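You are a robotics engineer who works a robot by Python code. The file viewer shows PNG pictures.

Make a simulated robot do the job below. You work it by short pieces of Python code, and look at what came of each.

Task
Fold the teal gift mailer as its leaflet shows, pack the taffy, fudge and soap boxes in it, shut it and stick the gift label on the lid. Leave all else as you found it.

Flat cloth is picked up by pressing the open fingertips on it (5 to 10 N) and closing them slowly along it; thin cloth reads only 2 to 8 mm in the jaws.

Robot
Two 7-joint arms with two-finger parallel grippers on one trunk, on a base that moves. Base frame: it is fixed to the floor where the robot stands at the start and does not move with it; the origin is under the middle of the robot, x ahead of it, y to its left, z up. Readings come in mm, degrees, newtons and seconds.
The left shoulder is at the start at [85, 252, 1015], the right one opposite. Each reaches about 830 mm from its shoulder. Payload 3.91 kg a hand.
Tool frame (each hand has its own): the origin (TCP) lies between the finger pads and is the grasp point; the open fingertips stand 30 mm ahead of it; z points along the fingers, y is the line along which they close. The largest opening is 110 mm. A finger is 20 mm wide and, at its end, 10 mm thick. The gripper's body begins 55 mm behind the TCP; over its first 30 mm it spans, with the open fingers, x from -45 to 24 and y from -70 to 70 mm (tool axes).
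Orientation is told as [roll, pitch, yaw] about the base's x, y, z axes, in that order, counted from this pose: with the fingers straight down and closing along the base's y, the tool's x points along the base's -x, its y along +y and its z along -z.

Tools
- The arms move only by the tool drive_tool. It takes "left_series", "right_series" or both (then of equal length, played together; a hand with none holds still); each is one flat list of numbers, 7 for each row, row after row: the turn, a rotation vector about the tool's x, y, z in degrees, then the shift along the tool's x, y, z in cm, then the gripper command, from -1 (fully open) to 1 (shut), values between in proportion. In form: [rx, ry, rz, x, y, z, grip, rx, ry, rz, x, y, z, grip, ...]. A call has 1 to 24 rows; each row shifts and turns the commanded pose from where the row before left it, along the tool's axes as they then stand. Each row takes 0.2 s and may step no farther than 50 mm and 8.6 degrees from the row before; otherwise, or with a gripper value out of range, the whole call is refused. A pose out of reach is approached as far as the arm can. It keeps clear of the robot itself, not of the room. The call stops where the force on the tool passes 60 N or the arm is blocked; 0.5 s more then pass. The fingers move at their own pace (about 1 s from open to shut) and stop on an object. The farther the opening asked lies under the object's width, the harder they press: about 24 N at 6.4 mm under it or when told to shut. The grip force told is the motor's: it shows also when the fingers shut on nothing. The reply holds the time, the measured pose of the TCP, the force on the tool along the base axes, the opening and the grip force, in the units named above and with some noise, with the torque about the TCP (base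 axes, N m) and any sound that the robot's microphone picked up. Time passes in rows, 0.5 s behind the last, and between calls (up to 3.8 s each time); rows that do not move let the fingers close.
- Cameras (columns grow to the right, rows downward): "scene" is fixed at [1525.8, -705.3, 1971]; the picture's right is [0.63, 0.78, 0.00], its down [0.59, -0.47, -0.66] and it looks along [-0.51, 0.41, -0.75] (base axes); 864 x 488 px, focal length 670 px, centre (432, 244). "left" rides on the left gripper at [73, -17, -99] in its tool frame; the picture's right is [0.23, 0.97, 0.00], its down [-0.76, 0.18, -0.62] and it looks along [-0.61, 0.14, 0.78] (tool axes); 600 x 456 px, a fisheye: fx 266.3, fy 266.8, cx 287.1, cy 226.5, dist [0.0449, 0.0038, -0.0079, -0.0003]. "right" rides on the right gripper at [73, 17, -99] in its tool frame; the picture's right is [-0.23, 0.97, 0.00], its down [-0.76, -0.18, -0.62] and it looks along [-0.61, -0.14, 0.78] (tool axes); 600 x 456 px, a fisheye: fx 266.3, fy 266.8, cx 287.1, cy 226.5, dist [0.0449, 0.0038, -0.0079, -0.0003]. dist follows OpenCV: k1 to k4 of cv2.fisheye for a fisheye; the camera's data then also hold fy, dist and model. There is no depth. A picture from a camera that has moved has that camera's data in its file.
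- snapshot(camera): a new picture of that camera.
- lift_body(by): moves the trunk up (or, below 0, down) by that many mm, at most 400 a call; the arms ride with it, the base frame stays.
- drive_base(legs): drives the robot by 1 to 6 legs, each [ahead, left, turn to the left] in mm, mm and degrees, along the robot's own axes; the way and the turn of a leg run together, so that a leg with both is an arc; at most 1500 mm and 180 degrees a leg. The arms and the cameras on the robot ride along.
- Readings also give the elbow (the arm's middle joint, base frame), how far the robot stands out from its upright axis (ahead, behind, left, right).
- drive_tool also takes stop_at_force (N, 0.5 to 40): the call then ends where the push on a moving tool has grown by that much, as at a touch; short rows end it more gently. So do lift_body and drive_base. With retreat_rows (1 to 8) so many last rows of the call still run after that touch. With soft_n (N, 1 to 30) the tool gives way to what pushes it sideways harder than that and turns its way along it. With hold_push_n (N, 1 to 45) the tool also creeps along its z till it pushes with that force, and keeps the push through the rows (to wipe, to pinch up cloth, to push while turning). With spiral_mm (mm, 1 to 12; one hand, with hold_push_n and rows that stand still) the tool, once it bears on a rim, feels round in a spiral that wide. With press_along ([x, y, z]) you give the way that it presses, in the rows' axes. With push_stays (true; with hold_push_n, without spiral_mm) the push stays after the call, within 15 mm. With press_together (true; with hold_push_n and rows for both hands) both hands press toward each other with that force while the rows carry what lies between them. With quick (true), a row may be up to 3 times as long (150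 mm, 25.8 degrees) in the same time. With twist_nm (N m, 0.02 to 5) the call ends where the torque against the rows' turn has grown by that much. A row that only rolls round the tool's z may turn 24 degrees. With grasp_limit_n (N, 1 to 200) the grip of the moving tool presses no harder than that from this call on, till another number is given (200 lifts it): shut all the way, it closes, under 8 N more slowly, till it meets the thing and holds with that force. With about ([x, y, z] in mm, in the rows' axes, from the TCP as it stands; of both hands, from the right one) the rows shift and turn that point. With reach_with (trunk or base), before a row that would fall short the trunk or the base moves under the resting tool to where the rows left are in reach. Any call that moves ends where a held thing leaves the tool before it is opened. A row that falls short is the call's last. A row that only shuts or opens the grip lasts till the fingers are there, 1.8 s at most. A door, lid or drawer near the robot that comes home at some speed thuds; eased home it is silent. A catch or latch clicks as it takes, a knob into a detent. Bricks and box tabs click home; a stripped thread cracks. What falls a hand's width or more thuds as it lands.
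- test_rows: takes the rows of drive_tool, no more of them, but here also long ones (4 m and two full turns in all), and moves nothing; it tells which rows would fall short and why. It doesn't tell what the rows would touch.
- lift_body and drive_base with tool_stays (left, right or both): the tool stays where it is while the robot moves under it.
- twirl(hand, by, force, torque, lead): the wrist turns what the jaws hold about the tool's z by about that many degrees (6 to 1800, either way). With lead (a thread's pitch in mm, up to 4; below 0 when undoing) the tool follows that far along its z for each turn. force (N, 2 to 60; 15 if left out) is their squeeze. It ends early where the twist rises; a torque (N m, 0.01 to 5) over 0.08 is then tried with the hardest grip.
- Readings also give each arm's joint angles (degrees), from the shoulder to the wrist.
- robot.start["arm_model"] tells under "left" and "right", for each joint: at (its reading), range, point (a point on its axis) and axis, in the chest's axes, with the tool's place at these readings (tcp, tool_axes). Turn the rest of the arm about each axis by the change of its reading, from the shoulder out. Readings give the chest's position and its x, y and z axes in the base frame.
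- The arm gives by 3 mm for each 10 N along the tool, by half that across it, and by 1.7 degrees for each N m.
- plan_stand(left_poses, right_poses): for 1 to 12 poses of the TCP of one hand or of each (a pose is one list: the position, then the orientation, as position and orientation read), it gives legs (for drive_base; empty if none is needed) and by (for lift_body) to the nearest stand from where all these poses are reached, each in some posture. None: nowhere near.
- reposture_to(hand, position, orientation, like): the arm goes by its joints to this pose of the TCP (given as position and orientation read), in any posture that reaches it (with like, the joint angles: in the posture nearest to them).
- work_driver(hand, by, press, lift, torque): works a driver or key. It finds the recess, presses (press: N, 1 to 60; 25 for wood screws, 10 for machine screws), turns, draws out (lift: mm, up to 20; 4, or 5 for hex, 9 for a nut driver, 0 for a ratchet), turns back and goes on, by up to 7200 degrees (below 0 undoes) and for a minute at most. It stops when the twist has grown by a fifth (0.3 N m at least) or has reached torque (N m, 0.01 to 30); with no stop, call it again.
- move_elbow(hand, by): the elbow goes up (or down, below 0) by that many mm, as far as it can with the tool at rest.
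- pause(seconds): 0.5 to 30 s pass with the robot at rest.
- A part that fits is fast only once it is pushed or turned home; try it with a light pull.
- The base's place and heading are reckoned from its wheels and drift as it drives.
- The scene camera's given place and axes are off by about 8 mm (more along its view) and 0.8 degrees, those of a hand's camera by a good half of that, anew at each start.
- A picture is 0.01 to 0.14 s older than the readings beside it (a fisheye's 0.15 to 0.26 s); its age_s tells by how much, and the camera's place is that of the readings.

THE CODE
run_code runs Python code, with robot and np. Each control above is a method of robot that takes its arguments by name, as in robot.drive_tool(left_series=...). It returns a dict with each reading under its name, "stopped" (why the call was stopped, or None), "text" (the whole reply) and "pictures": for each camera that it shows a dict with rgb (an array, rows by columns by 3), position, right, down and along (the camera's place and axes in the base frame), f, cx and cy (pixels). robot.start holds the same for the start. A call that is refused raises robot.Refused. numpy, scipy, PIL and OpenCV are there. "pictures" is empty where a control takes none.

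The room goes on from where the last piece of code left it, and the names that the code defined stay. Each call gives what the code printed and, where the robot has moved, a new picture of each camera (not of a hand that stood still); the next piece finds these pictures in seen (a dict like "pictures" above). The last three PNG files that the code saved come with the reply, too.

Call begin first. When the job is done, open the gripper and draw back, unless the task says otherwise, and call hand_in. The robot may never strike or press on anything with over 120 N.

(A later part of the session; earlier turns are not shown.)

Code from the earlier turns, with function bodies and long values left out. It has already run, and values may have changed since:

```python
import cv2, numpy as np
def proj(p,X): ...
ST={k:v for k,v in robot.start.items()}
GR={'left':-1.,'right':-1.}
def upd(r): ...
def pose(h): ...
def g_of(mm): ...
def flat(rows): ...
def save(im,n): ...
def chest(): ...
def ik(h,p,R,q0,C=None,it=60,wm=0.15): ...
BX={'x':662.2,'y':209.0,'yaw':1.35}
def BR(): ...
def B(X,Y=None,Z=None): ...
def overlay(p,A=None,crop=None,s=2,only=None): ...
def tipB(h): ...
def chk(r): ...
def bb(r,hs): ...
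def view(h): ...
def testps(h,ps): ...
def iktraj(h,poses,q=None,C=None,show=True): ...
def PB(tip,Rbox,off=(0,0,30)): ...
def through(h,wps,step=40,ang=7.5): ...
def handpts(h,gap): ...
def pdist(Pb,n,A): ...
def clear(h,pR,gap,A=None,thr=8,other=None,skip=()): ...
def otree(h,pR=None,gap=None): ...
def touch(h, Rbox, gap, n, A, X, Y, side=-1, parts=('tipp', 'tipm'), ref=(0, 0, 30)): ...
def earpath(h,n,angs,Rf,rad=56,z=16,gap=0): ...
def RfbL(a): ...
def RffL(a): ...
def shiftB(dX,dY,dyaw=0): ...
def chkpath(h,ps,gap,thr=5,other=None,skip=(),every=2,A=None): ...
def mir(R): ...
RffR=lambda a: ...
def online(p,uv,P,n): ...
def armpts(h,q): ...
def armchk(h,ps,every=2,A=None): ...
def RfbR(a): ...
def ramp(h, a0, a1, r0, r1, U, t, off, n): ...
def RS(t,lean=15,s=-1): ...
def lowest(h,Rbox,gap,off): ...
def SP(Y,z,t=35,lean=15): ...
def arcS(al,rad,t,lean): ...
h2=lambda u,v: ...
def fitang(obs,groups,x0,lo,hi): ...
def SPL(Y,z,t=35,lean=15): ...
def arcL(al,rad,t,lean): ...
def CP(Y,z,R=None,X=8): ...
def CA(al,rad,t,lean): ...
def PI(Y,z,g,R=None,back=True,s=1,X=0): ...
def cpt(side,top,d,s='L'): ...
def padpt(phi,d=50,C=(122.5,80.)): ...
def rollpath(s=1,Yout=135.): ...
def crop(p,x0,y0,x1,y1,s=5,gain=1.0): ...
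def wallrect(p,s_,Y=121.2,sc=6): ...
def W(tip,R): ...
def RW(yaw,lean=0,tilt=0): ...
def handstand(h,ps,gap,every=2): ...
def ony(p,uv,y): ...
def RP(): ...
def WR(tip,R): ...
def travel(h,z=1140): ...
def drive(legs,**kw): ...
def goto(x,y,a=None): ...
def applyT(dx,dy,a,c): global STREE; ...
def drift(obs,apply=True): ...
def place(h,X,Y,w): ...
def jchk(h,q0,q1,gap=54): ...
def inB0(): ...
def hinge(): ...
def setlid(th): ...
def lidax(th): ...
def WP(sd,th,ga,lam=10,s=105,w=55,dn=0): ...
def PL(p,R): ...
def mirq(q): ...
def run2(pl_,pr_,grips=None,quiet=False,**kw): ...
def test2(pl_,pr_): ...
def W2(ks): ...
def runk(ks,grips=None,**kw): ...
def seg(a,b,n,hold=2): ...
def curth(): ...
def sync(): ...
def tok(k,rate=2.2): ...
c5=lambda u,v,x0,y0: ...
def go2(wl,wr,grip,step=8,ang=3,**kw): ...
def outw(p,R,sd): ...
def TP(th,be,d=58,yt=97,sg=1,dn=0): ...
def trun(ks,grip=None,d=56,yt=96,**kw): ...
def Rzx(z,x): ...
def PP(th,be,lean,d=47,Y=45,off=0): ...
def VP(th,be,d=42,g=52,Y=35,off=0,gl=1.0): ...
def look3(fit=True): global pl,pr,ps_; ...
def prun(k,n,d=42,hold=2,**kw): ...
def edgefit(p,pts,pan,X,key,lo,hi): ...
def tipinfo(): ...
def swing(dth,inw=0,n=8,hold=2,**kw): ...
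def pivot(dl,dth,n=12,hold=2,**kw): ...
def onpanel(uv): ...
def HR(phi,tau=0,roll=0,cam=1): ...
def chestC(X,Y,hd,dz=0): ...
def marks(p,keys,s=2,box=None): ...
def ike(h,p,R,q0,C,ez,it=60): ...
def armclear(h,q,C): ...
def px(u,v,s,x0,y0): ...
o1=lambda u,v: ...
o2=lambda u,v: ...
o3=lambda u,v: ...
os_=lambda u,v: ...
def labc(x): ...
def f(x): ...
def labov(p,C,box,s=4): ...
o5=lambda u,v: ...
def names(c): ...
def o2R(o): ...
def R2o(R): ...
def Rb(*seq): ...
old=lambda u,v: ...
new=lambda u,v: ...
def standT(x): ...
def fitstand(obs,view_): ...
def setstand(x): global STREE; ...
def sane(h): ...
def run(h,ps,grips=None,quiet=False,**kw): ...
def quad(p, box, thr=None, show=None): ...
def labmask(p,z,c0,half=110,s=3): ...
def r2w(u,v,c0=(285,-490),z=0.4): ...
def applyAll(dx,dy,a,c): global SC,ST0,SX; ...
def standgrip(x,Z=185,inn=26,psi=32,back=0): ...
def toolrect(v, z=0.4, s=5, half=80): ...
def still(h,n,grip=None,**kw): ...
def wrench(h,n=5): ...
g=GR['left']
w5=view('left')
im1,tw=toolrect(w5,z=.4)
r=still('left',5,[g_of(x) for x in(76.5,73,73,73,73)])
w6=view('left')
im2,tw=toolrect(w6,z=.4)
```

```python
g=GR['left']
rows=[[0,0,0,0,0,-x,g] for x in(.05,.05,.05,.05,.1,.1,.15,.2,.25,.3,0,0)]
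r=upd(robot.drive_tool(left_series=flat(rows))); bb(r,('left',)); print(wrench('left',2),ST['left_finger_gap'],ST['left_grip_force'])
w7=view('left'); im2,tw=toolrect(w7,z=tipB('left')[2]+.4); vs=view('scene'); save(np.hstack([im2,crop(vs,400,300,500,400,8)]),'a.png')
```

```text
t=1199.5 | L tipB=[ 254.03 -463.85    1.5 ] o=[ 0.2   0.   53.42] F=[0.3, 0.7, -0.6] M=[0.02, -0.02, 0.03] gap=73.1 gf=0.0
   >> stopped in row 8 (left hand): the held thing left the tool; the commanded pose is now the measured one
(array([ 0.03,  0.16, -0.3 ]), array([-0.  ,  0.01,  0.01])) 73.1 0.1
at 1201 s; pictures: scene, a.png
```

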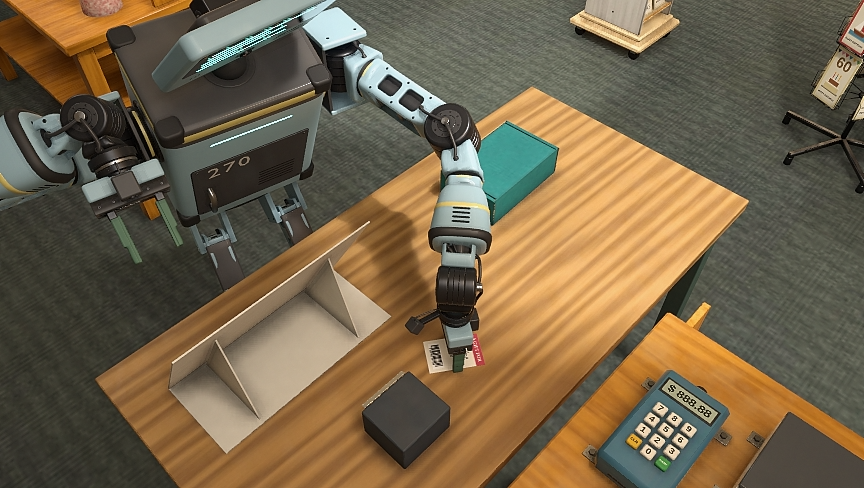

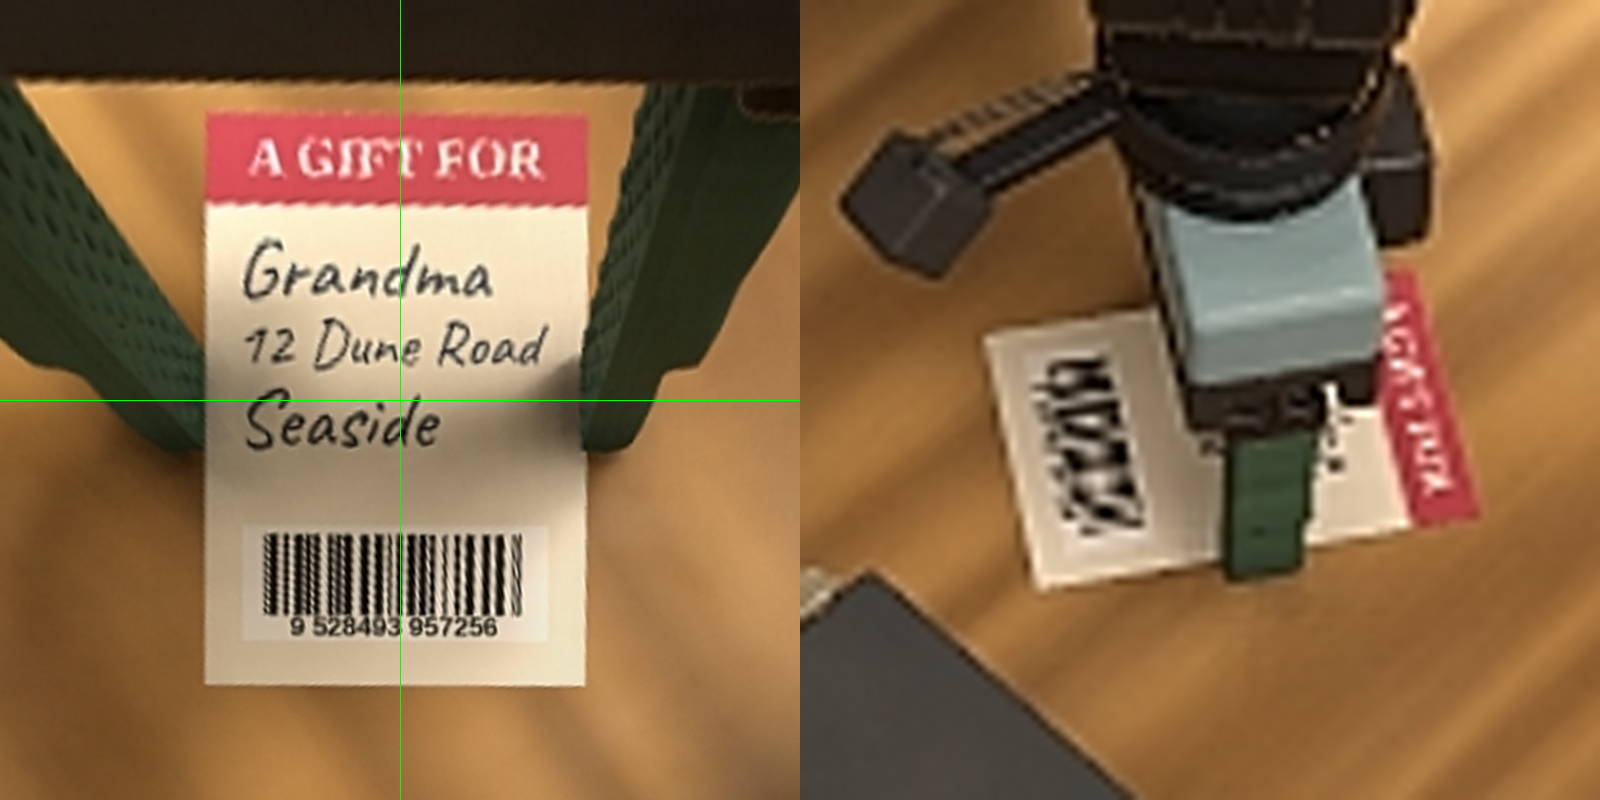

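```python
w8=view('left')
save(np.vstack([np.hstack([crop(w,190,130,260,230,7,1.3),crop(w,320,150,400,250,7,1.3)]) for w in (w6,w8)]),'a.png')
```

```text
at 1201 s; pictures: a.png
```

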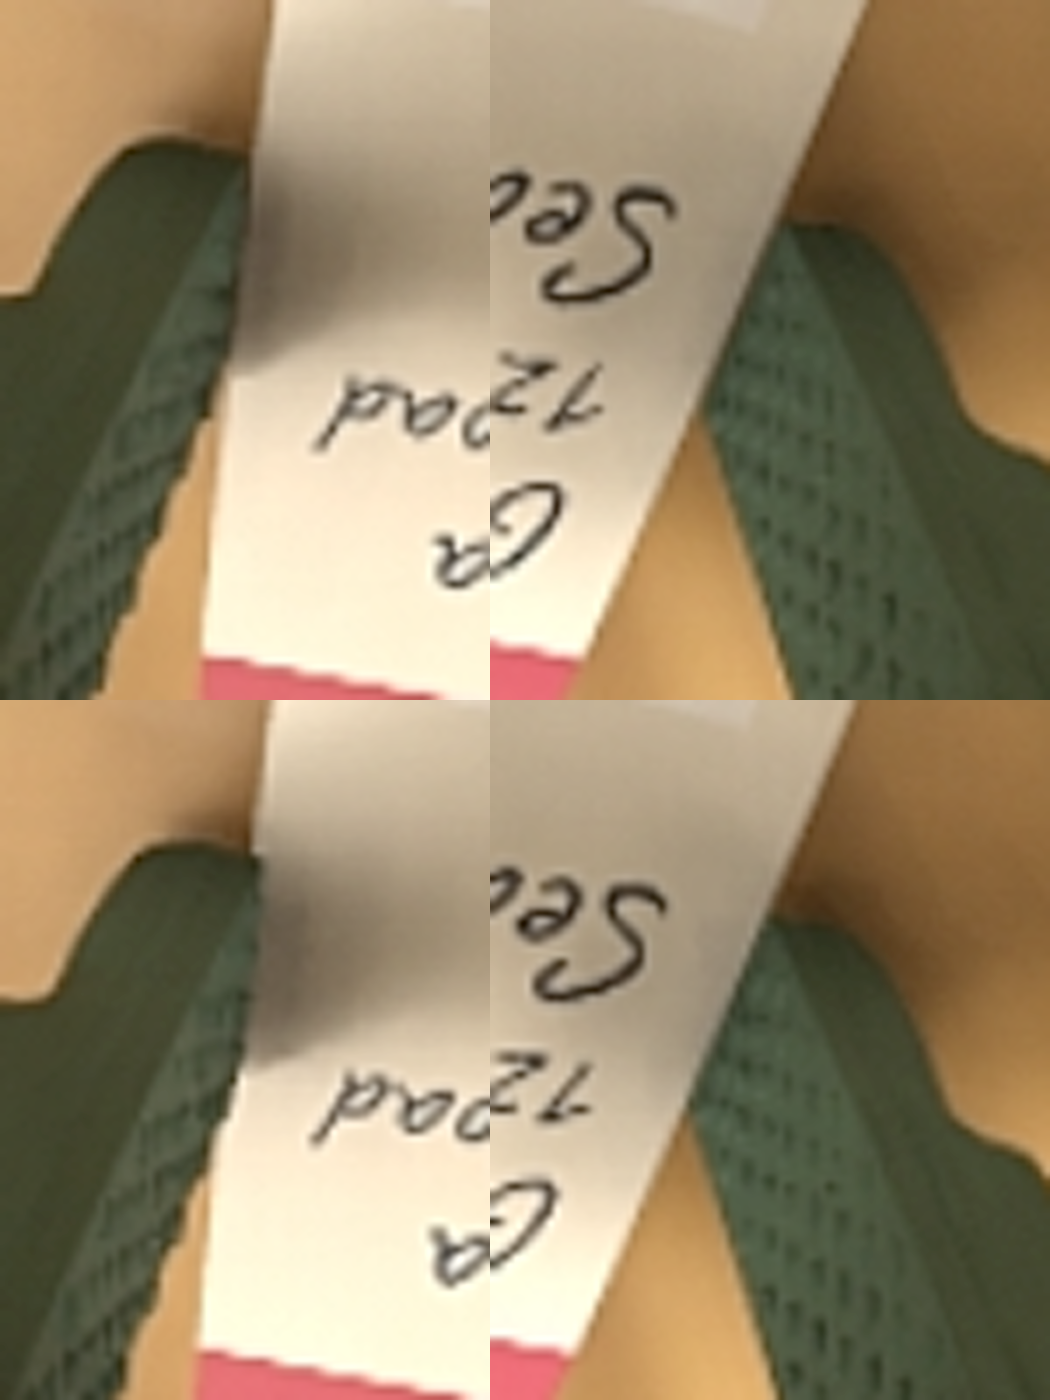

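```python
def seat(push=3,n=4):
    g=GR['left']
    r=still('left',8,hold_push_n=push)
    for i in range(n):
        F_,M_=wrench('left',3); yc=(M_[0]+0.03*F_[1])/F_[2]*1000; xc=-(M_[1]-0.03*F_[0])/F_[2]*1000
        print('seat',F_,M_,'contact y',round(yc),'x',round(xc),tipB('left'),R2o(BR().T@pose('left')[1]))
        if abs(yc)<20: break
        r=upd(robot.drive_tool(left_series=flat([[-np.sign(yc)*0.12,0,0,0,0,0,g]]+[[0,0,0,0,0,0,g]]*5),about=[0,0,30],hold_push_n=push))
r=still('left',4,[g_of(x) for x in(80,86,88,88)]); bb(r,('left',))
seat(4)
r=still('left',5,[g_of(x) for x in(84,80,78,78,78)],grasp_limit_n=7); bb(r,('left',))
r=still('left',6,hold_push_n=2); bb(r,('left',)); print(wrench('left',3))
r=still('left',8,[g_of(x) for x in(74.5,)*8],grasp_limit_n=2.5); bb(r,('left',)); print(wrench('left',2),ST['left_finger_gap'],ST['left_grip_force'])
w6=view('left'); save(np.hstack([crop(w6,190,130,260,230,7,1.3),crop(w6,320,150,400,250,7,1.3)]),'a.png')
```

```text
t=1202.2 | L tipB=[ 254.09 -464.06    1.6 ] o=[ 0.2   0.   53.42] F=[-0.1, 0.3, 0.0] M=[-0.01, -0.02, -0.01] gap=87.5 gf=0.0
seat [-0.22  1.03 -3.9 ] [-0.05  0.   -0.  ] contact y 5 x 2 [ 253.73 -462.77    0.1 ] [ 0.2   0.   53.42]
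t=1206.8 | L tipB=[ 253.71 -462.87    0.1 ] o=[ 0.2   0.   53.42] F=[-0.2, -0.2, 4.1] M=[0.01, 0.06, 0.02] gap=78.7 gf=0.4
t=1208.2 | L tipB=[ 253.61 -462.85    0.1 ] o=[ 0.2   0.   53.42] F=[-0.5, 0.5, 2.0] M=[-0.06, -0.06, 0.0] gap=78.6 gf=0.0
(array([-0.13,  0.21, -2.44]), array([-0.03,  0.01,  0.01]))
t=1211.4 | L tipB=[ 253.83 -463.42    0.1 ] o=[-0.1   0.1  53.32] F=[-0.1, -0.2, 3.9] M=[0.04, 0.07, 0.0] gap=76.0 gf=3.2
(array([ 0.01, -0.46, -2.71]), array([-0.01,  0.  ,  0.03])) 76.0 2.5
at 1212 s; pictures: scene, left, a.png
```

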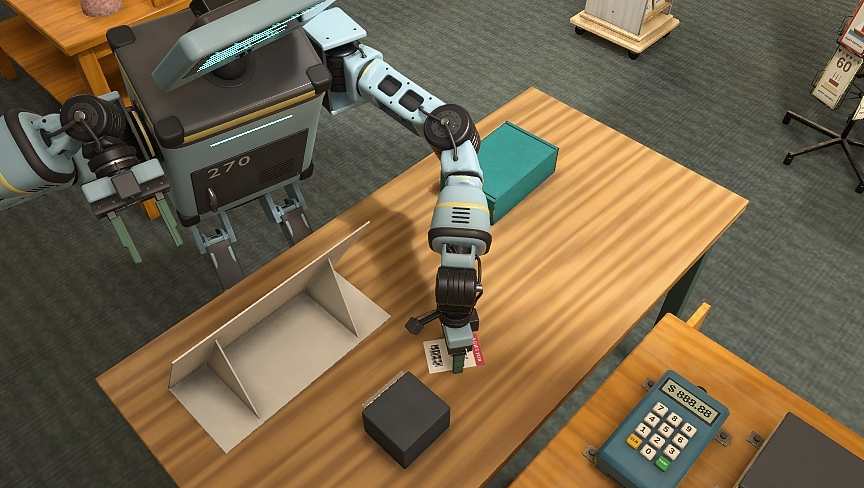

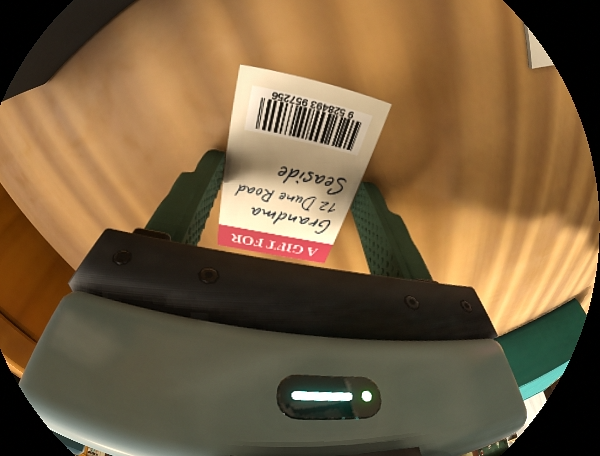

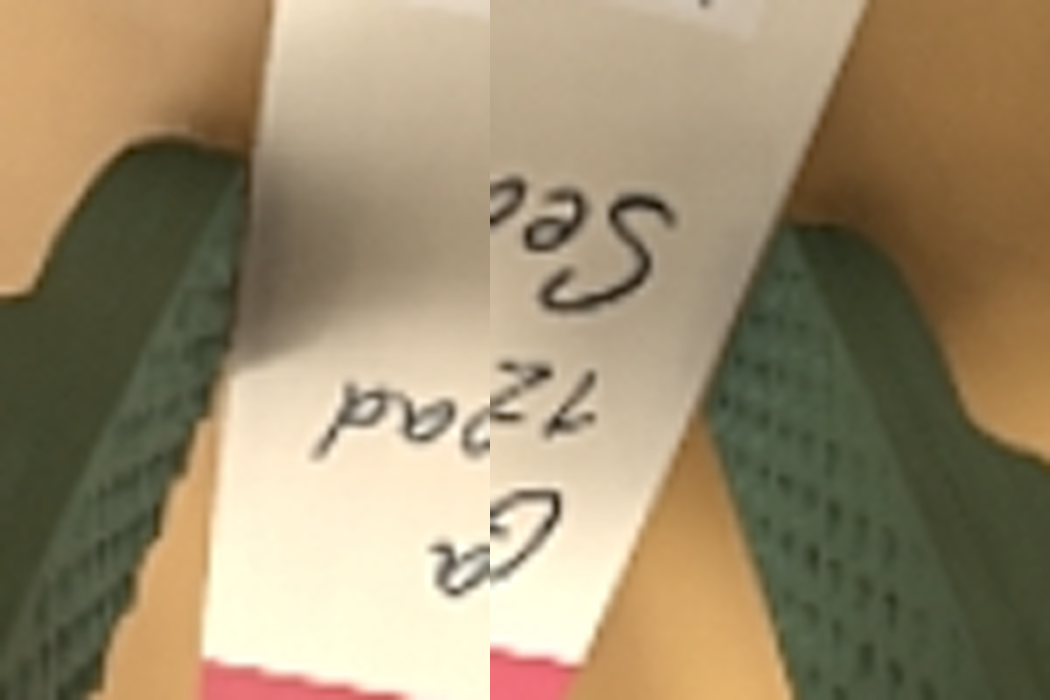

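```python
g=GR['left']
rows=[[0,0,0,0,0,-x,g] for x in(.04,.04,.04,.04,.05,.1,.15,.2,.25,.3,0,0)]
r=upd(robot.drive_tool(left_series=flat(rows))); bb(r,('left',)); print(wrench('left',2),ST['left_finger_gap'],ST['left_grip_force'])
w7=view('left'); im2,tw=toolrect(w7,z=tipB('left')[2]+.4); vs=view('scene'); save(np.hstack([im2,crop(vs,400,300,500,400,8)]),'a.png')
```

```text
t=1214.0 | L tipB=[ 253.1  -461.78    1.1 ] o=[ 0.    0.   53.42] F=[-0.1, -0.6, 0.0] M=[0.0, 0.0, -0.02] gap=74.6 gf=0.1
   >> stopped in row 6 (left hand): the held thing left the tool; the commanded pose is now the measured one
(array([0.12, 0.04, 0.18]), array([-0.02, -0.01,  0.03])) 74.6 0.1
at 1215 s; pictures: scene, a.png
```

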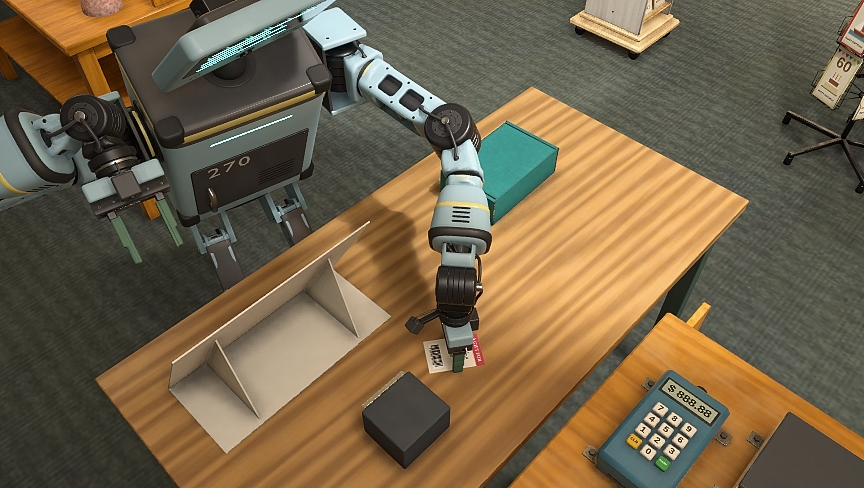

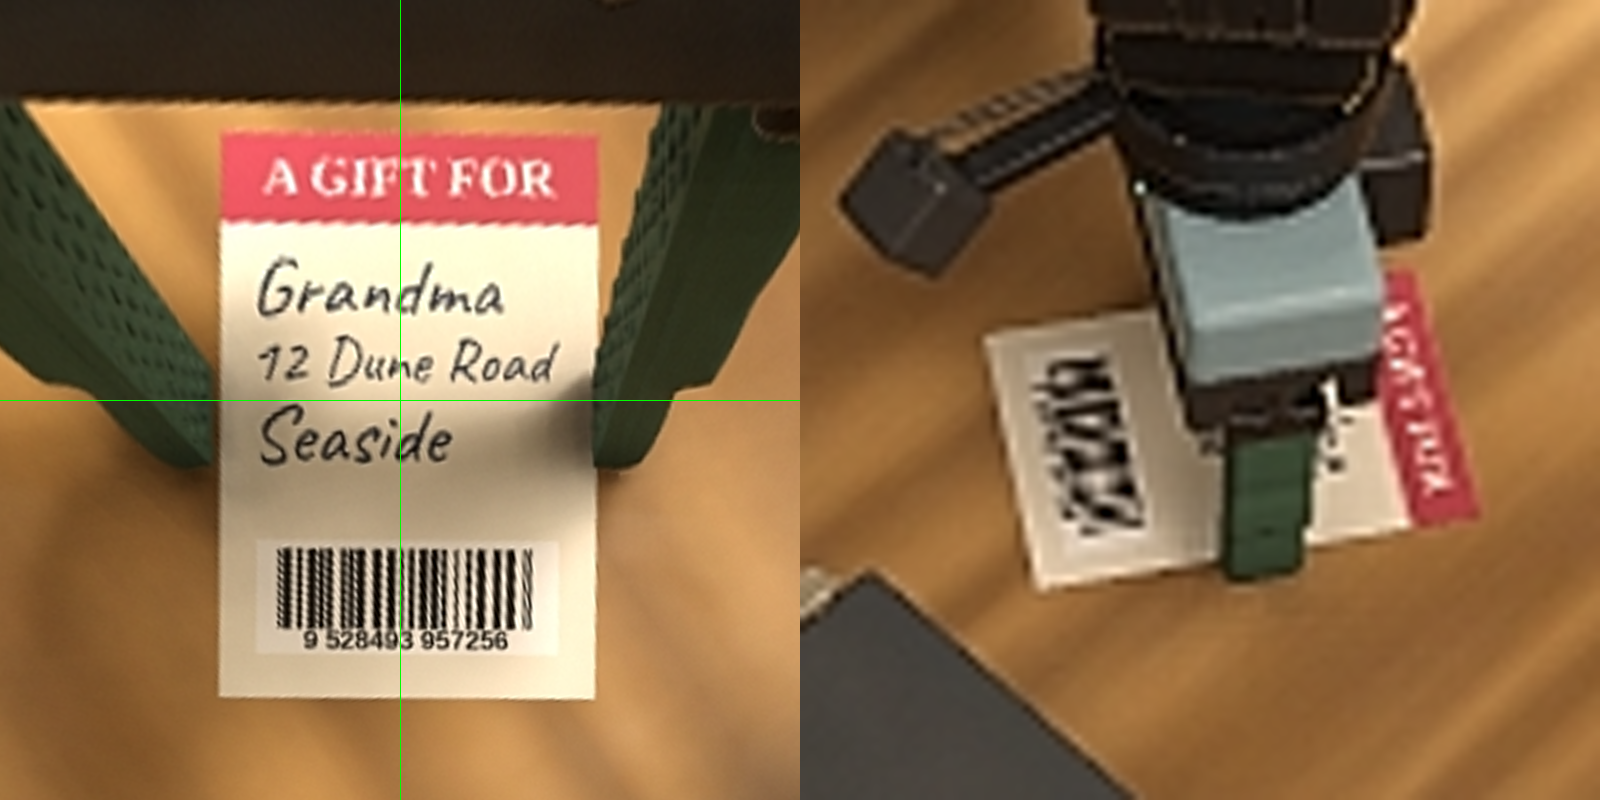

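```python
r=still('left',4,[g_of(x) for x in(80,84,84,84)],grasp_limit_n=7); bb(r,('left',))
seat(4)
def zs(n=6):
    Z=[]
    for i in range(n): r=upd(robot.pause(seconds=.5)); Z.append(tipB('left')[2])
    return np.round(np.mean(Z),2),r['left_mean force']
print(zs(3))
r=still('left',8,hold_push_n=15); print(zs(3))
w7=view('left')
r=still('left',8,hold_push_n=3); print(zs(3))
w8=view('left')
save(np.vstack([np.hstack([crop(w,190,130,260,230,7,1.3),crop(w,320,150,400,250,7,1.3)]) for w in (w7,w8)]),'a.png')
```

```text
t=1216.2 | L tipB=[ 253.1  -461.78    1.1 ] o=[ 0.    0.   53.42] F=[0.3, -0.6, -0.1] M=[-0.02, -0.03, 0.02] gap=83.7 gf=0.0
seat [-0.16  0.74 -4.01] [-0.06  0.    0.01] contact y 8 x 1 [ 251.86 -463.48    0.8 ] [ 0.    0.   53.42]
(np.float64(0.8), [-0.51, 0.58, 3.95])
(np.float64(0.8), [-2.8, 1.26, 15.32])
(np.float64(0.8), [0.64, 0.05, 2.51])
at 1228 s; pictures: scene, left, a.png
```

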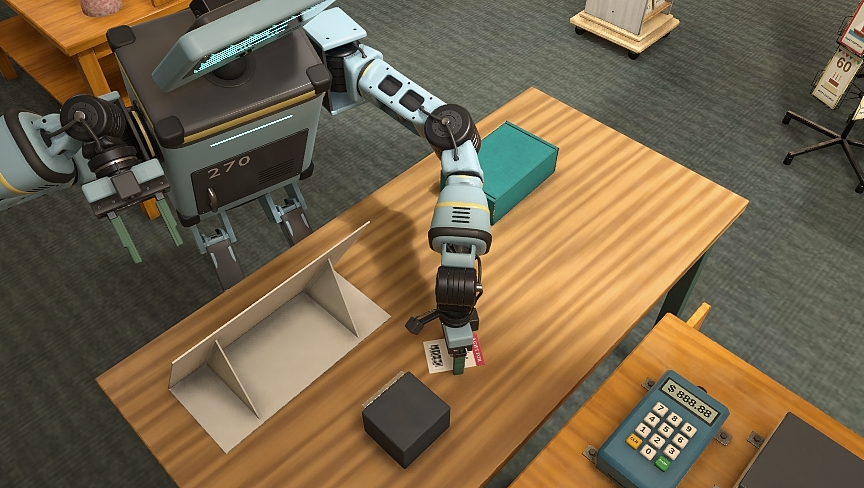

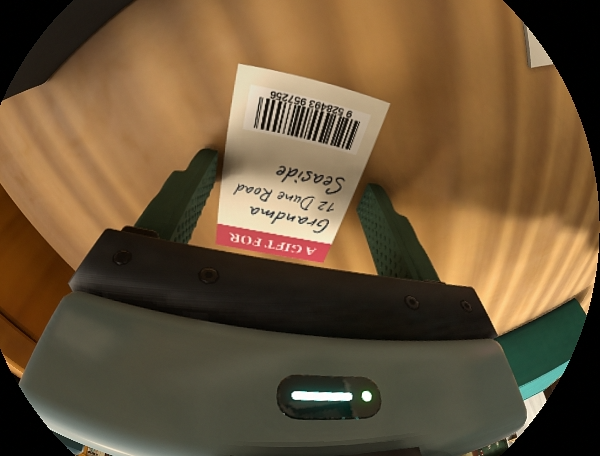

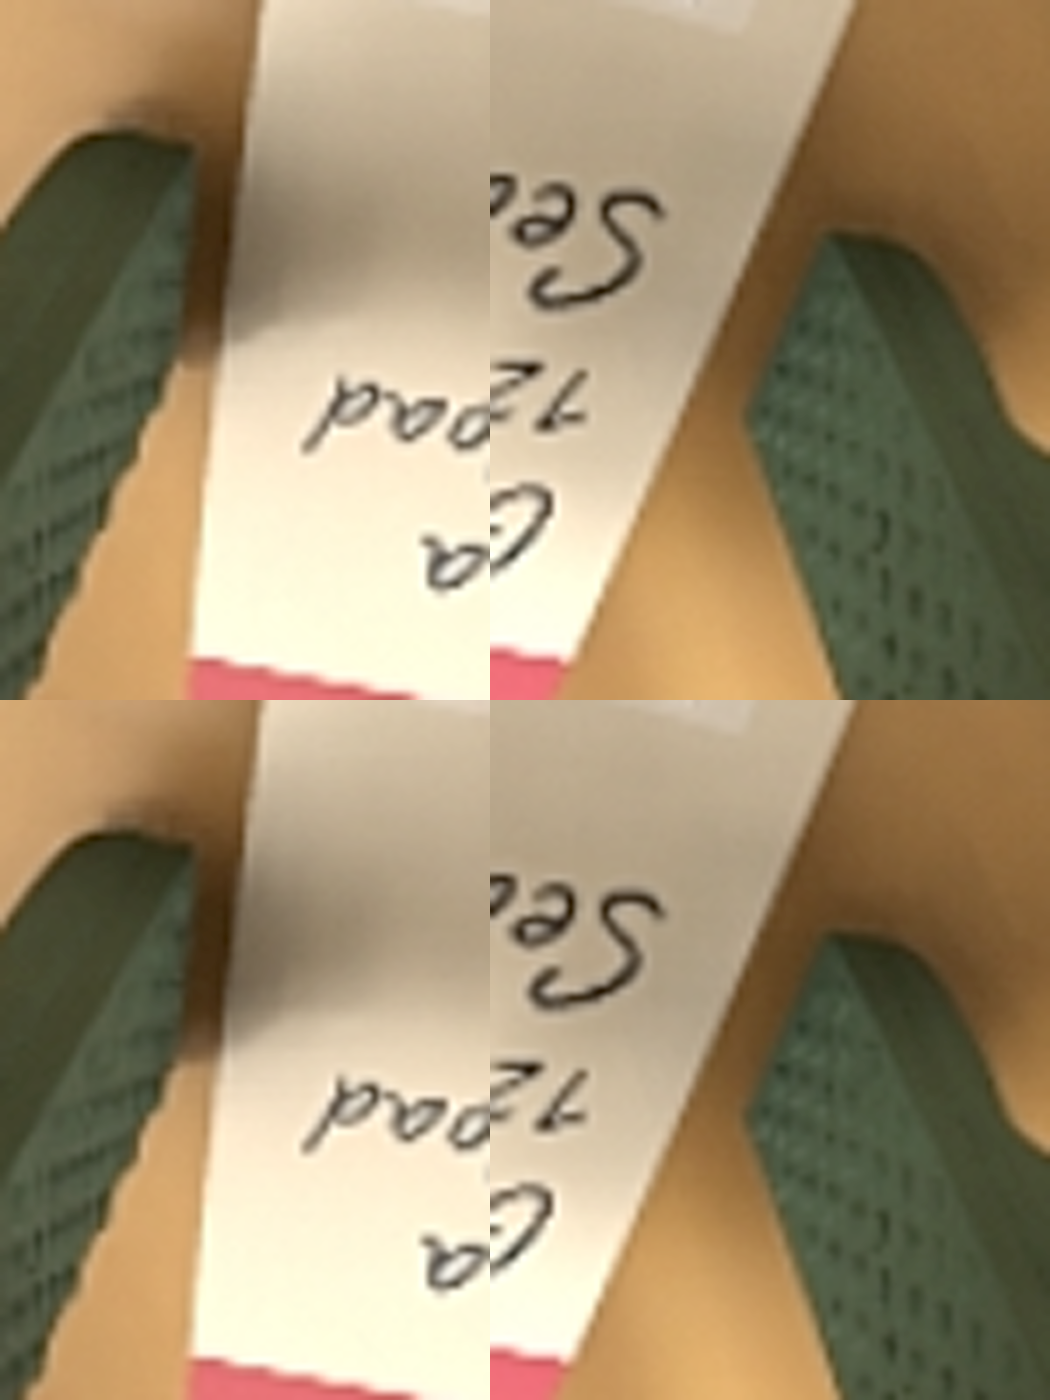

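```python
g=g_of(81); GR['left']=g
r=upd(robot.drive_tool(left_series=flat([[-.4,0,0,0,0,-.03,g]]*2+[[0,0,0,0,0,0,g]]*3),about=[0,0,30],hold_push_n=4)); bb(r,('left',))
def shove(dist,turn=0,dx=0,step=4,push=4):
    n=int(max(np.ceil(abs(dist)/step),np.ceil(abs(turn)/2),np.ceil(abs(dx)/step),1)); assert n<=22
    sane('left'); g=GR['left']
    # keep the strokes level and the turn about the vertical, whatever the small tilt
    Rw=pose('left')[1]; dn=Rw.T@[0,0,-1.]; ey=np.array([0,1.,0]); ey-=dn*(ey@dn); ey/=np.linalg.norm(ey); ex_=np.cross(ey,dn)
    row=list(-dn*turn/n)+list((ey*dist+ex_*dx)/n/10)+[g]
    r=upd(robot.drive_tool(left_series=flat([row]*n+[[0,0,0,0,0,0,g]]*2),about=[0,0,30],hold_push_n=push)); chk(r); bb(r,('left',)); return r
r=shove(20,step=2)
w7=view('left'); im2,tw=toolrect(w7,z=.4); vs=view('scene'); save(np.hstack([im2,crop(vs,400,300,500,400,8)]),'a.png')
```

```text
t=1228.9 | L tipB=[ 251.8  -463.48    1.2 ] o=[ 0.6  -0.1  53.42] F=[-0.7, 0.4, 3.1] M=[-0.08, -0.09, -0.01] gap=80.5 gf=0.0
t=1231.5 | L tipB=[ 238.   -452.35   -0.1 ] o=[ 0.2   0.   53.42] F=[4.1, -1.6, 4.4] M=[-0.19, -0.29, 0.01] gap=81.4 gf=1.5
at 1232 s; pictures: scene, left, a.png
```

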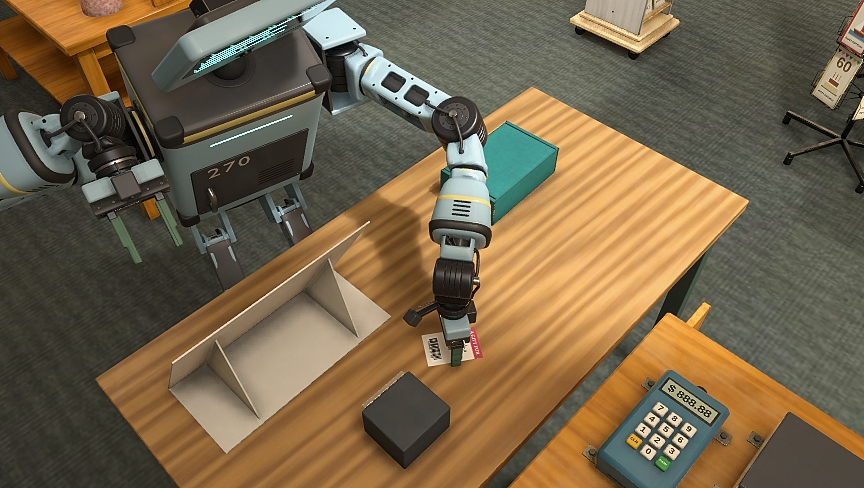

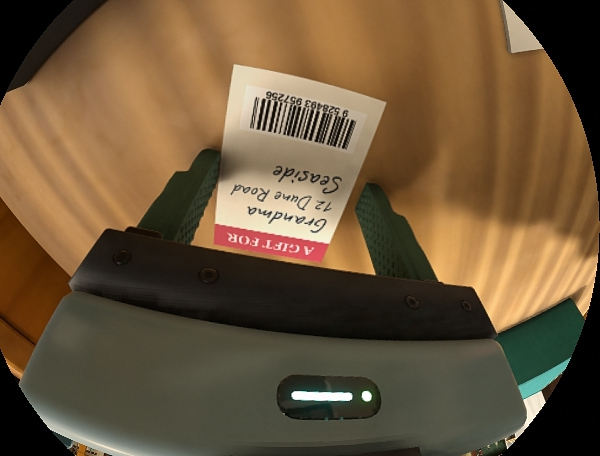

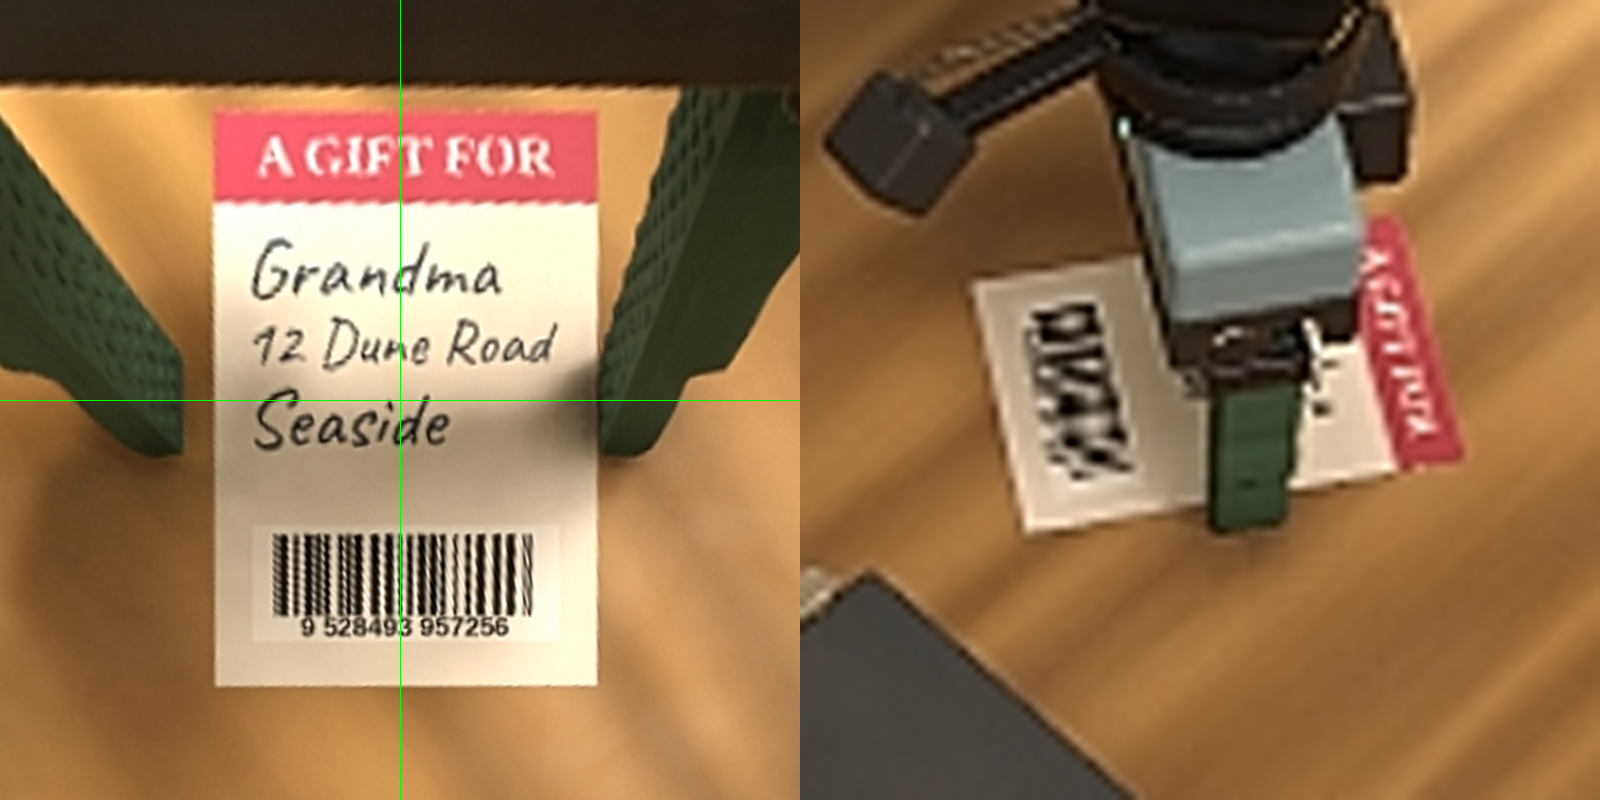

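```python
def labcheck(show=False):
    v=view('left'); im,tw=toolrect(v,z=.4); a=im.astype(int); a[:,400]=a[:,399]; a[400]=a[399]
    m=((a[...,0]>150)&(a[...,0]-a[...,1]>60)&(a[...,2]>a[...,1]-5)).astype(np.uint8)
    m=cv2.morphologyEx(m,cv2.MORPH_CLOSE,np.ones((25,25),np.uint8)); cn,_=cv2.findContours(m,cv2.RETR_EXTERNAL,cv2.CHAIN_APPROX_SIMPLE)
    c=max(cn,key=cv2.contourArea); (u,v_),(w_,h_),an=cv2.minAreaRect(c)
    if w_<h_: w_,h_,an=h_,w_,an-90
    an=(an+90)%180-90
    print('band: right',round((u-400)/5,1),'ahead',round((400-v_)/5,1),'size',round(w_/5),round(h_/5),'angle',round(an,1))
    return im,(u-400)/5,(400-v_)/5,an
path=[PB([238-0.8*s_,-452+.6*s_,0],RW(53.4,0)) for s_ in(40,90,140)]+[PB([70,-340,0],RW(68,0)),PB([10,-318,0],RW(68,0))]
print(testps('left',path),handstand('left',through('left',path,step=15),82,1))
for q in iktraj('left',path,show=False): print(q.round(),armclear('left',q,chest()))
g=GR['left']; r=upd(robot.drive_tool(left_series=flat([[-.2,0,0,0,0,0,g]]+[[0,0,0,0,0,0,g]]),about=[0,0,30],hold_push_n=4))
ims=[]
for d_ in(40,50,50):
    r=shove(d_,step=2.5); upd(robot.pause(seconds=.5)); im,u_,a_,an=labcheck(); ims.append(im[::2,::2])
    if r['stopped'] or abs(u_)>5 or abs(an)>4: break
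save(np.hstack(ims),'a.png'); print(ST['left_joint angles'])
```

```text
every row is in reach 59
[ 111.   31. -102.   80.   88.  -75.  117.] {'stand': 100, 'table': 160, 'box': 154, 'mg': 40, 'el': [48.0, -176.0, 303.0]}
[106.  39. -95.  93.  81. -79. 123.] {'stand': 88, 'table': 160, 'box': 131, 'mg': 36, 'el': [32.0, -128.0, 285.0]}
[102.  47. -91. 105.  77. -81. 127.] {'stand': 84, 'table': 160, 'box': 119, 'mg': 34, 'el': [11.0, -87.0, 275.0]}
[ 95.  54. -87. 118.  73. -84. 147.] {'stand': 88, 'table': 160, 'box': 103, 'mg': 25, 'el': [-18.0, -47.0, 263.0]}
[ 88.  61. -83. 131.  68. -86. 152.] {'stand': 106, 'table': 160, 'box': 94, 'mg': 13, 'el': [-48.0, -17.0, 253.0]}
t=1236.1 | L tipB=[ 204.58 -427.79    0.5 ] o=[ 0.3  -0.1  53.42] F=[2.8, -1.7, 2.8] M=[-0.15, -0.22, 0.03] gap=81.2 gf=1.6
band: right 3.4 ahead 45.6 size 75 18 angle 0.3
t=1241.3 | L tipB=[ 165.38 -397.48   -0.4 ] o=[ 0.3  -0.2  53.42] F=[2.3, -1.4, 3.3] M=[-0.12, -0.21, -0.01] gap=81.2 gf=1.5
band: right 2.6 ahead 48.7 size 76 18 angle 0.0
t=1246.5 | L tipB=[ 124.84 -368.63   -0.2 ] o=[ 0.3  -0.1  53.42] F=[3.1, -1.6, 4.9] M=[-0.21, -0.24, 0.01] gap=81.2 gf=1.2
band: right 3.1 ahead 48.9 size 75 18 angle 0.0
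[124.2, 41.7, -121.4, 104.8, 89.1, -63.4, 129.0]
at 1247 s; pictures: scene, left, a.png
```

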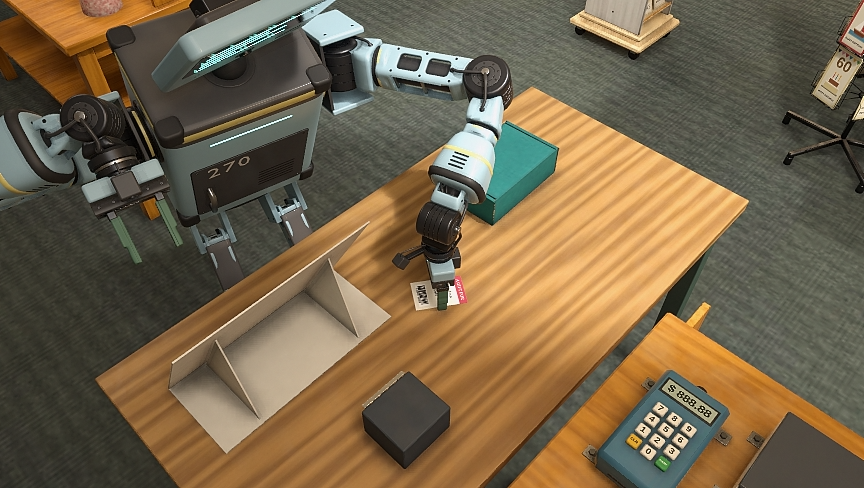

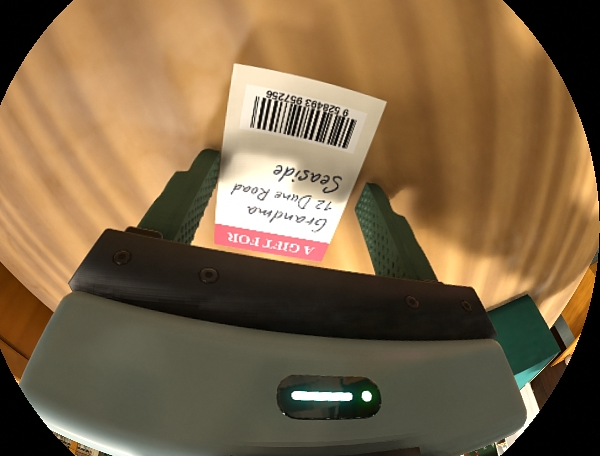

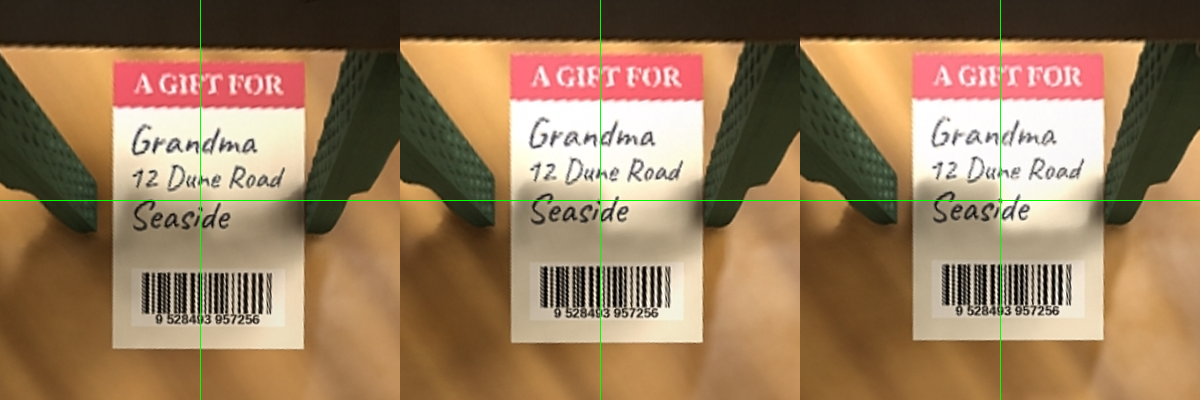

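```python
ims=[]
for d_,t_ in((54,14),(50,0)):
    r=shove(d_,t_,step=2.5); upd(robot.pause(seconds=.5)); im,u_,a_,an=labcheck(); ims.append(im[::2,::2]); print(ST['left_joint angles'],armclear('left',ST['left_joint angles'],chest()),handstand('left',[pose('left')],82))
    if r['stopped'] or abs(u_)>8 or abs(an)>5: break
save(np.hstack(ims),'a.png')
cp,cR=chest(); o,Q=RP()
for st in((-560,-330,5),(-580,-400,10),(-560,-280,10),(-540,-450,10)):
    C=chestC(*st); print(st); q=np.array(ST['left_joint angles'])
    for P_,yw in(([25,-320,0],68),([-60,-305,0],88),([-120,-295,0],60),([-190,-240,0],0),([-220,-240,0],0),([2,-19,83],0)):
        q,e,a=ik('left',*PB(P_,RW(yw,0)),q,C); print('   ',P_,q.round(),round(e),armclear('left',q,C))
```

```text
t=1252.0 | L tipB=[  77.38 -340.34   -0.3 ] o=[ 0.3  -0.2  67.32] F=[3.0, -0.7, 6.1] M=[-0.09, -0.34, 0.02] gap=81.6 gf=1.6
band: right 3.7 ahead 45.5 size 75 18 angle 0.0
[124.8, 48.8, -122.5, 116.7, 82.8, -64.4, 149.2] {'stand': 88, 'table': 160, 'box': 153, 'mg': 23, 'el': [10.0, -74.0, 358.0]} 71
t=1257.1 | L tipB=[  31.54 -320.77   -0.2 ] o=[ 0.3  -0.3  67.32] F=[3.9, 0.6, 6.3] M=[-0.1, -0.4, 0.08] gap=81.1 gf=1.3
band: right 5.0 ahead 44.8 size 75 18 angle -0.2
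[124.6, 54.3, -123.6, 126.8, 77.0, -65.9, 155.3] {'stand': 101, 'table': 160, 'box': 142, 'mg': 17, 'el': [-7.0, -47.0, 353.0]} 63
(-560, -330, 5)
    [25, -320, 0] [103.  -6. -90.  48.  79. -83. 118.] 0 {'stand': 104, 'table': 160, 'box': 114, 'mg': 17, 'el': [-194.0, -107.0, 265.0]}
    [-60, -305, 0] [ 98.   7. -85.  80.  71. -89. 155.] 0 {'stand': 134, 'table': 158, 'box': 92, 'mg': 17, 'el': [-204.0, -32.0, 233.0]}
    [-120, -295, 0] [100.  13. -91.  96.  73. -87. 139.] 0 {'stand': 168, 'table': 160, 'box': 105, 'mg': 28, 'el': [-206.0, 0.0, 245.0]}
    [-190, -240, 0] [104.  24. -99. 117.  73. -83.  89.] 0 {'stand': 249, 'table': 160, 'box': 124, 'mg': 27, 'el': [-221.0, 64.0, 266.0]}
    [-220, -240, 0] [ 104.   24. -100.  122.   72.  -83.   95.] 0 {'stand': 265, 'table': 160, 'box': 138, 'mg': 22, 'el': [-223.0, 65.0, 264.0]}
    [2, -19, 83] [113.  40. -90.  82.  87. -87.  37.] 0 {'stand': 410, 'table': 242, 'box': 158, 'mg': 28, 'el': [-261.0, 141.0, 321.0]}
(-580, -400, 10)
    [25, -320, 0] [104.  -8. -88.  38.  79. -82. 105.] 0 {'stand': 104, 'table': 160, 'box': 131, 'mg': 15, 'el': [-235.0, -161.0, 267.0]}
    [-60, -305, 0] [100.   9. -87.  76.  74. -87. 145.] 0 {'stand': 134, 'table': 160, 'box': 110, 'mg': 27, 'el': [-249.0, -63.0, 245.0]}
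    [-120, -295, 0] [102.  16. -92.  94.  75. -85. 128.] 0 {'stand': 168, 'table': 160, 'box': 119, 'mg': 30, 'el': [-260.0, -22.0, 255.0]}
    [-190, -240, 0] [104.  29. -97. 113.  74. -82.  76.] 0 {'stand': 249, 'table': 160, 'box': 136, 'mg': 31, 'el': [-292.0, 47.0, 269.0]}
    [-220, -240, 0] [103.  31. -98. 120.  73. -83.  80.] 0 {'stand': 265, 'table': 160, 'box': 152, 'mg': 24, 'el': [-299.0, 55.0, 266.0]}
    [2, -19, 83] [112.  32. -88.  63.  87. -88.  21.] 0 {'stand': 410, 'table': 241, 'box': 157, 'mg': 27, 'el': [-295.0, 63.0, 317.0]}
(-560, -280, 10)
    [25, -320, 0] [104. -23. -83.   2.  76. -79.  91.] 158 {'stand': 252, 'table': 152, 'box': 75, 'mg': 0, 'el': [-229.0, -123.0, 278.0]}
    [-60, -305, 0] [ 170.  -23.  -66.    2.   92. -115. -172.] 612 {'stand': 548, 'table': 387, 'box': 469, 'mg': 0, 'el': [-350.0, -143.0, 584.0]}
    [-120, -295, 0] [ 170.  -23.  -69.    2.   89. -113. -172.] 616 {'stand': 546, 'table': 387, 'box': 469, 'mg': 0, 'el': [-349.0, -143.0, 583.0]}
    [-190, -240, 0] [ 170.  -23.  -71.    2.   87. -114. -172.] 624 {'stand': 545, 'table': 387, 'box': 468, 'mg': 0, 'el': [-348.0, -143.0, 583.0]}
    [-220, -240, 0] [ 170.  -23.  -70.    2.   86. -113. -172.] 631 {'stand': 545, 'table': 387, 'box': 468, 'mg': 0, 'el': [-348.0, -143.0, 583.0]}
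    [2, -19, 83] [ 170.  -23.  -74.    2.   82. -100. -172.] 588 {'stand': 544, 'table': 386, 'box': 467, 'mg': 0, 'el': [-347.0, -144.0, 581.0]}
(-540, -450, 10)
    [25, -320, 0] [104.   8. -92.  64.  81. -82. 115.] 0 {'stand': 104, 'table': 160, 'box': 119, 'mg': 31, 'el': [-202.0, -117.0, 269.0]}
    [-60, -305, 0] [ 99.  20. -87.  92.  73. -87. 149.] 0 {'stand': 134, 'table': 160, 'box': 104, 'mg': 23, 'el': [-233.0, -50.0, 243.0]}
    [-120, -295, 0] [101.  27. -92. 107.  74. -85. 131.] 0 {'stand': 168, 'table': 160, 'box': 116, 'mg': 30, 'el': [-248.0, -16.0, 253.0]}
    [-190, -240, 0] [102.  40. -97. 124.  71. -83.  75.] 0 {'stand': 249, 'table': 160, 'box': 136, 'mg': 20, 'el': [-295.0, 46.0, 266.0]}
    [-220, -240, 0] [100.  42. -97. 130.  69. -84.  79.] 0 {'stand': 265, 'table': 160, 'box': 153, 'mg': 14, 'el': [-305.0, 54.0, 262.0]}
    [2, -19, 83] [112.  43. -88.  73.  87. -88.  20.] 0 {'stand': 410, 'table': 242, 'box': 158, 'mg': 27, 'el': [-297.0, 58.0, 317.0]}
at 1258 s; pictures: scene, left, a.png
```

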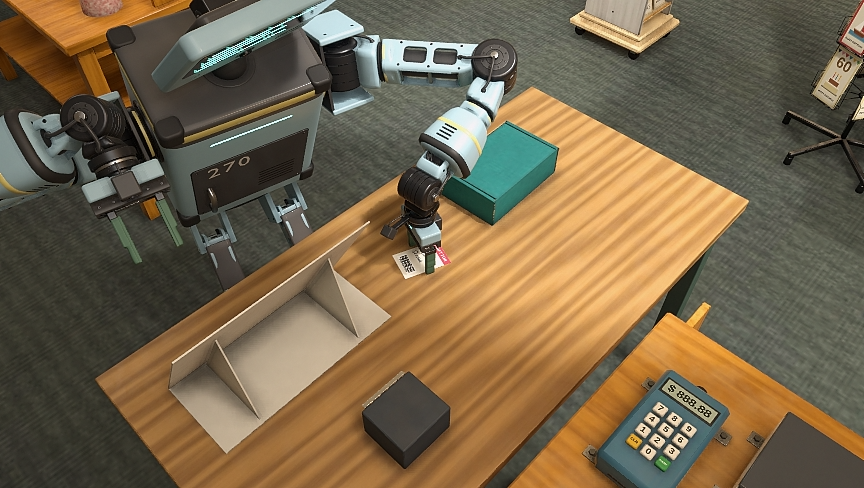

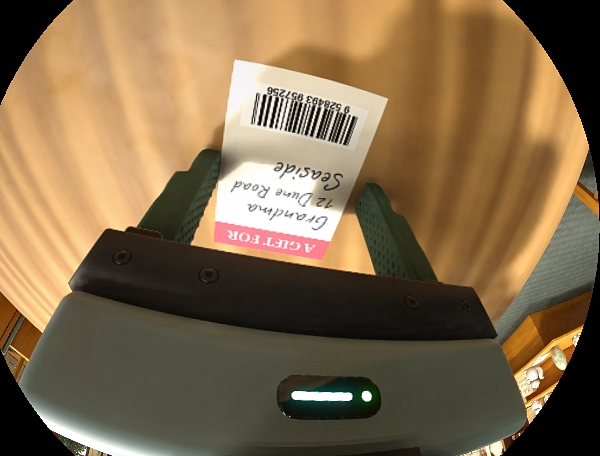

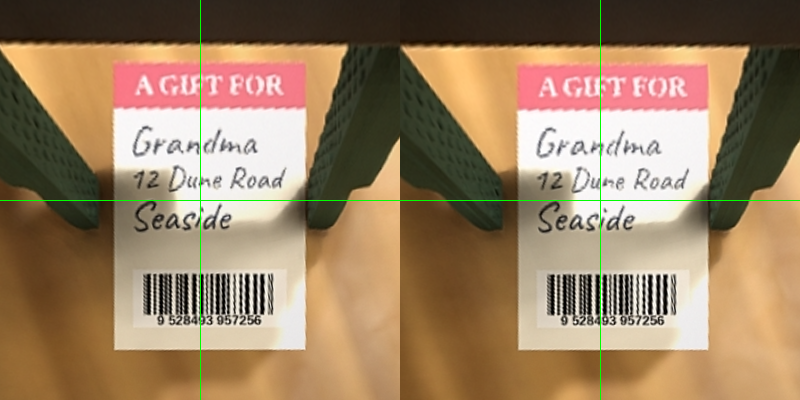

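```python
g=GR['left']; p,R=pose('left'); LW=p+R@[-1.5,-2.6,30]; LYAW=BX['yaw']+67.3
r=upd(robot.drive_tool(left_series=flat([[0,0,0,0,-.2,-.05,g],[0,0,0,0,-.1,-.3,g_of(90)],[0,0,0,0,0,-.5,g_of(90)]]))); GR['left']=g_of(90)
r=run('left',through('left',[PB([45,-315,60],RW(67,0)),PB([90,-290,170],RW(20,8))],step=25,ang=6),g_of(90))
print(ST['left_joint angles'],armclear('left',ST['left_joint angles'],chest()),handstand('left',[pose('left')],90))
P=B([-565,-405,0]); r=goto(P[0],P[1],BX['yaw']+4)
upd(robot.pause(seconds=.5)); pl=view('left'); vs=view('scene'); print(tipB('left'))
A=['lid','back','sideR','sideL','front']
im=overlay(pl,s=2,only=A); uv=proj(pl,LW)[0]*2; cv2.circle(im,tuple(np.round(uv).astype(int).tolist()),5,(0,255,0),1); save(im,'a.png')
```

```text
t=1261.4 | L tipB=[  90.05 -290.52  171.1 ] o=[-0.2  -8.1  19.52] F=[0.3, 0.0, 0.0] M=[0.03, 0.0, -0.01] gap=90.2 gf=0.2
[144.8, 61.4, -113.7, 125.4, 93.7, -84.1, 94.8] {'stand': 163, 'table': 320, 'box': 254, 'mg': 19, 'el': [-48.0, -13.0, 416.0]} 125
base [131.3, -276.6, 15.4] stopped None [] [176.1, -266.0, 1147.5]
[-154.27  -76.66  170.68]
at 1264 s; pictures: scene, right, left, a.png
```

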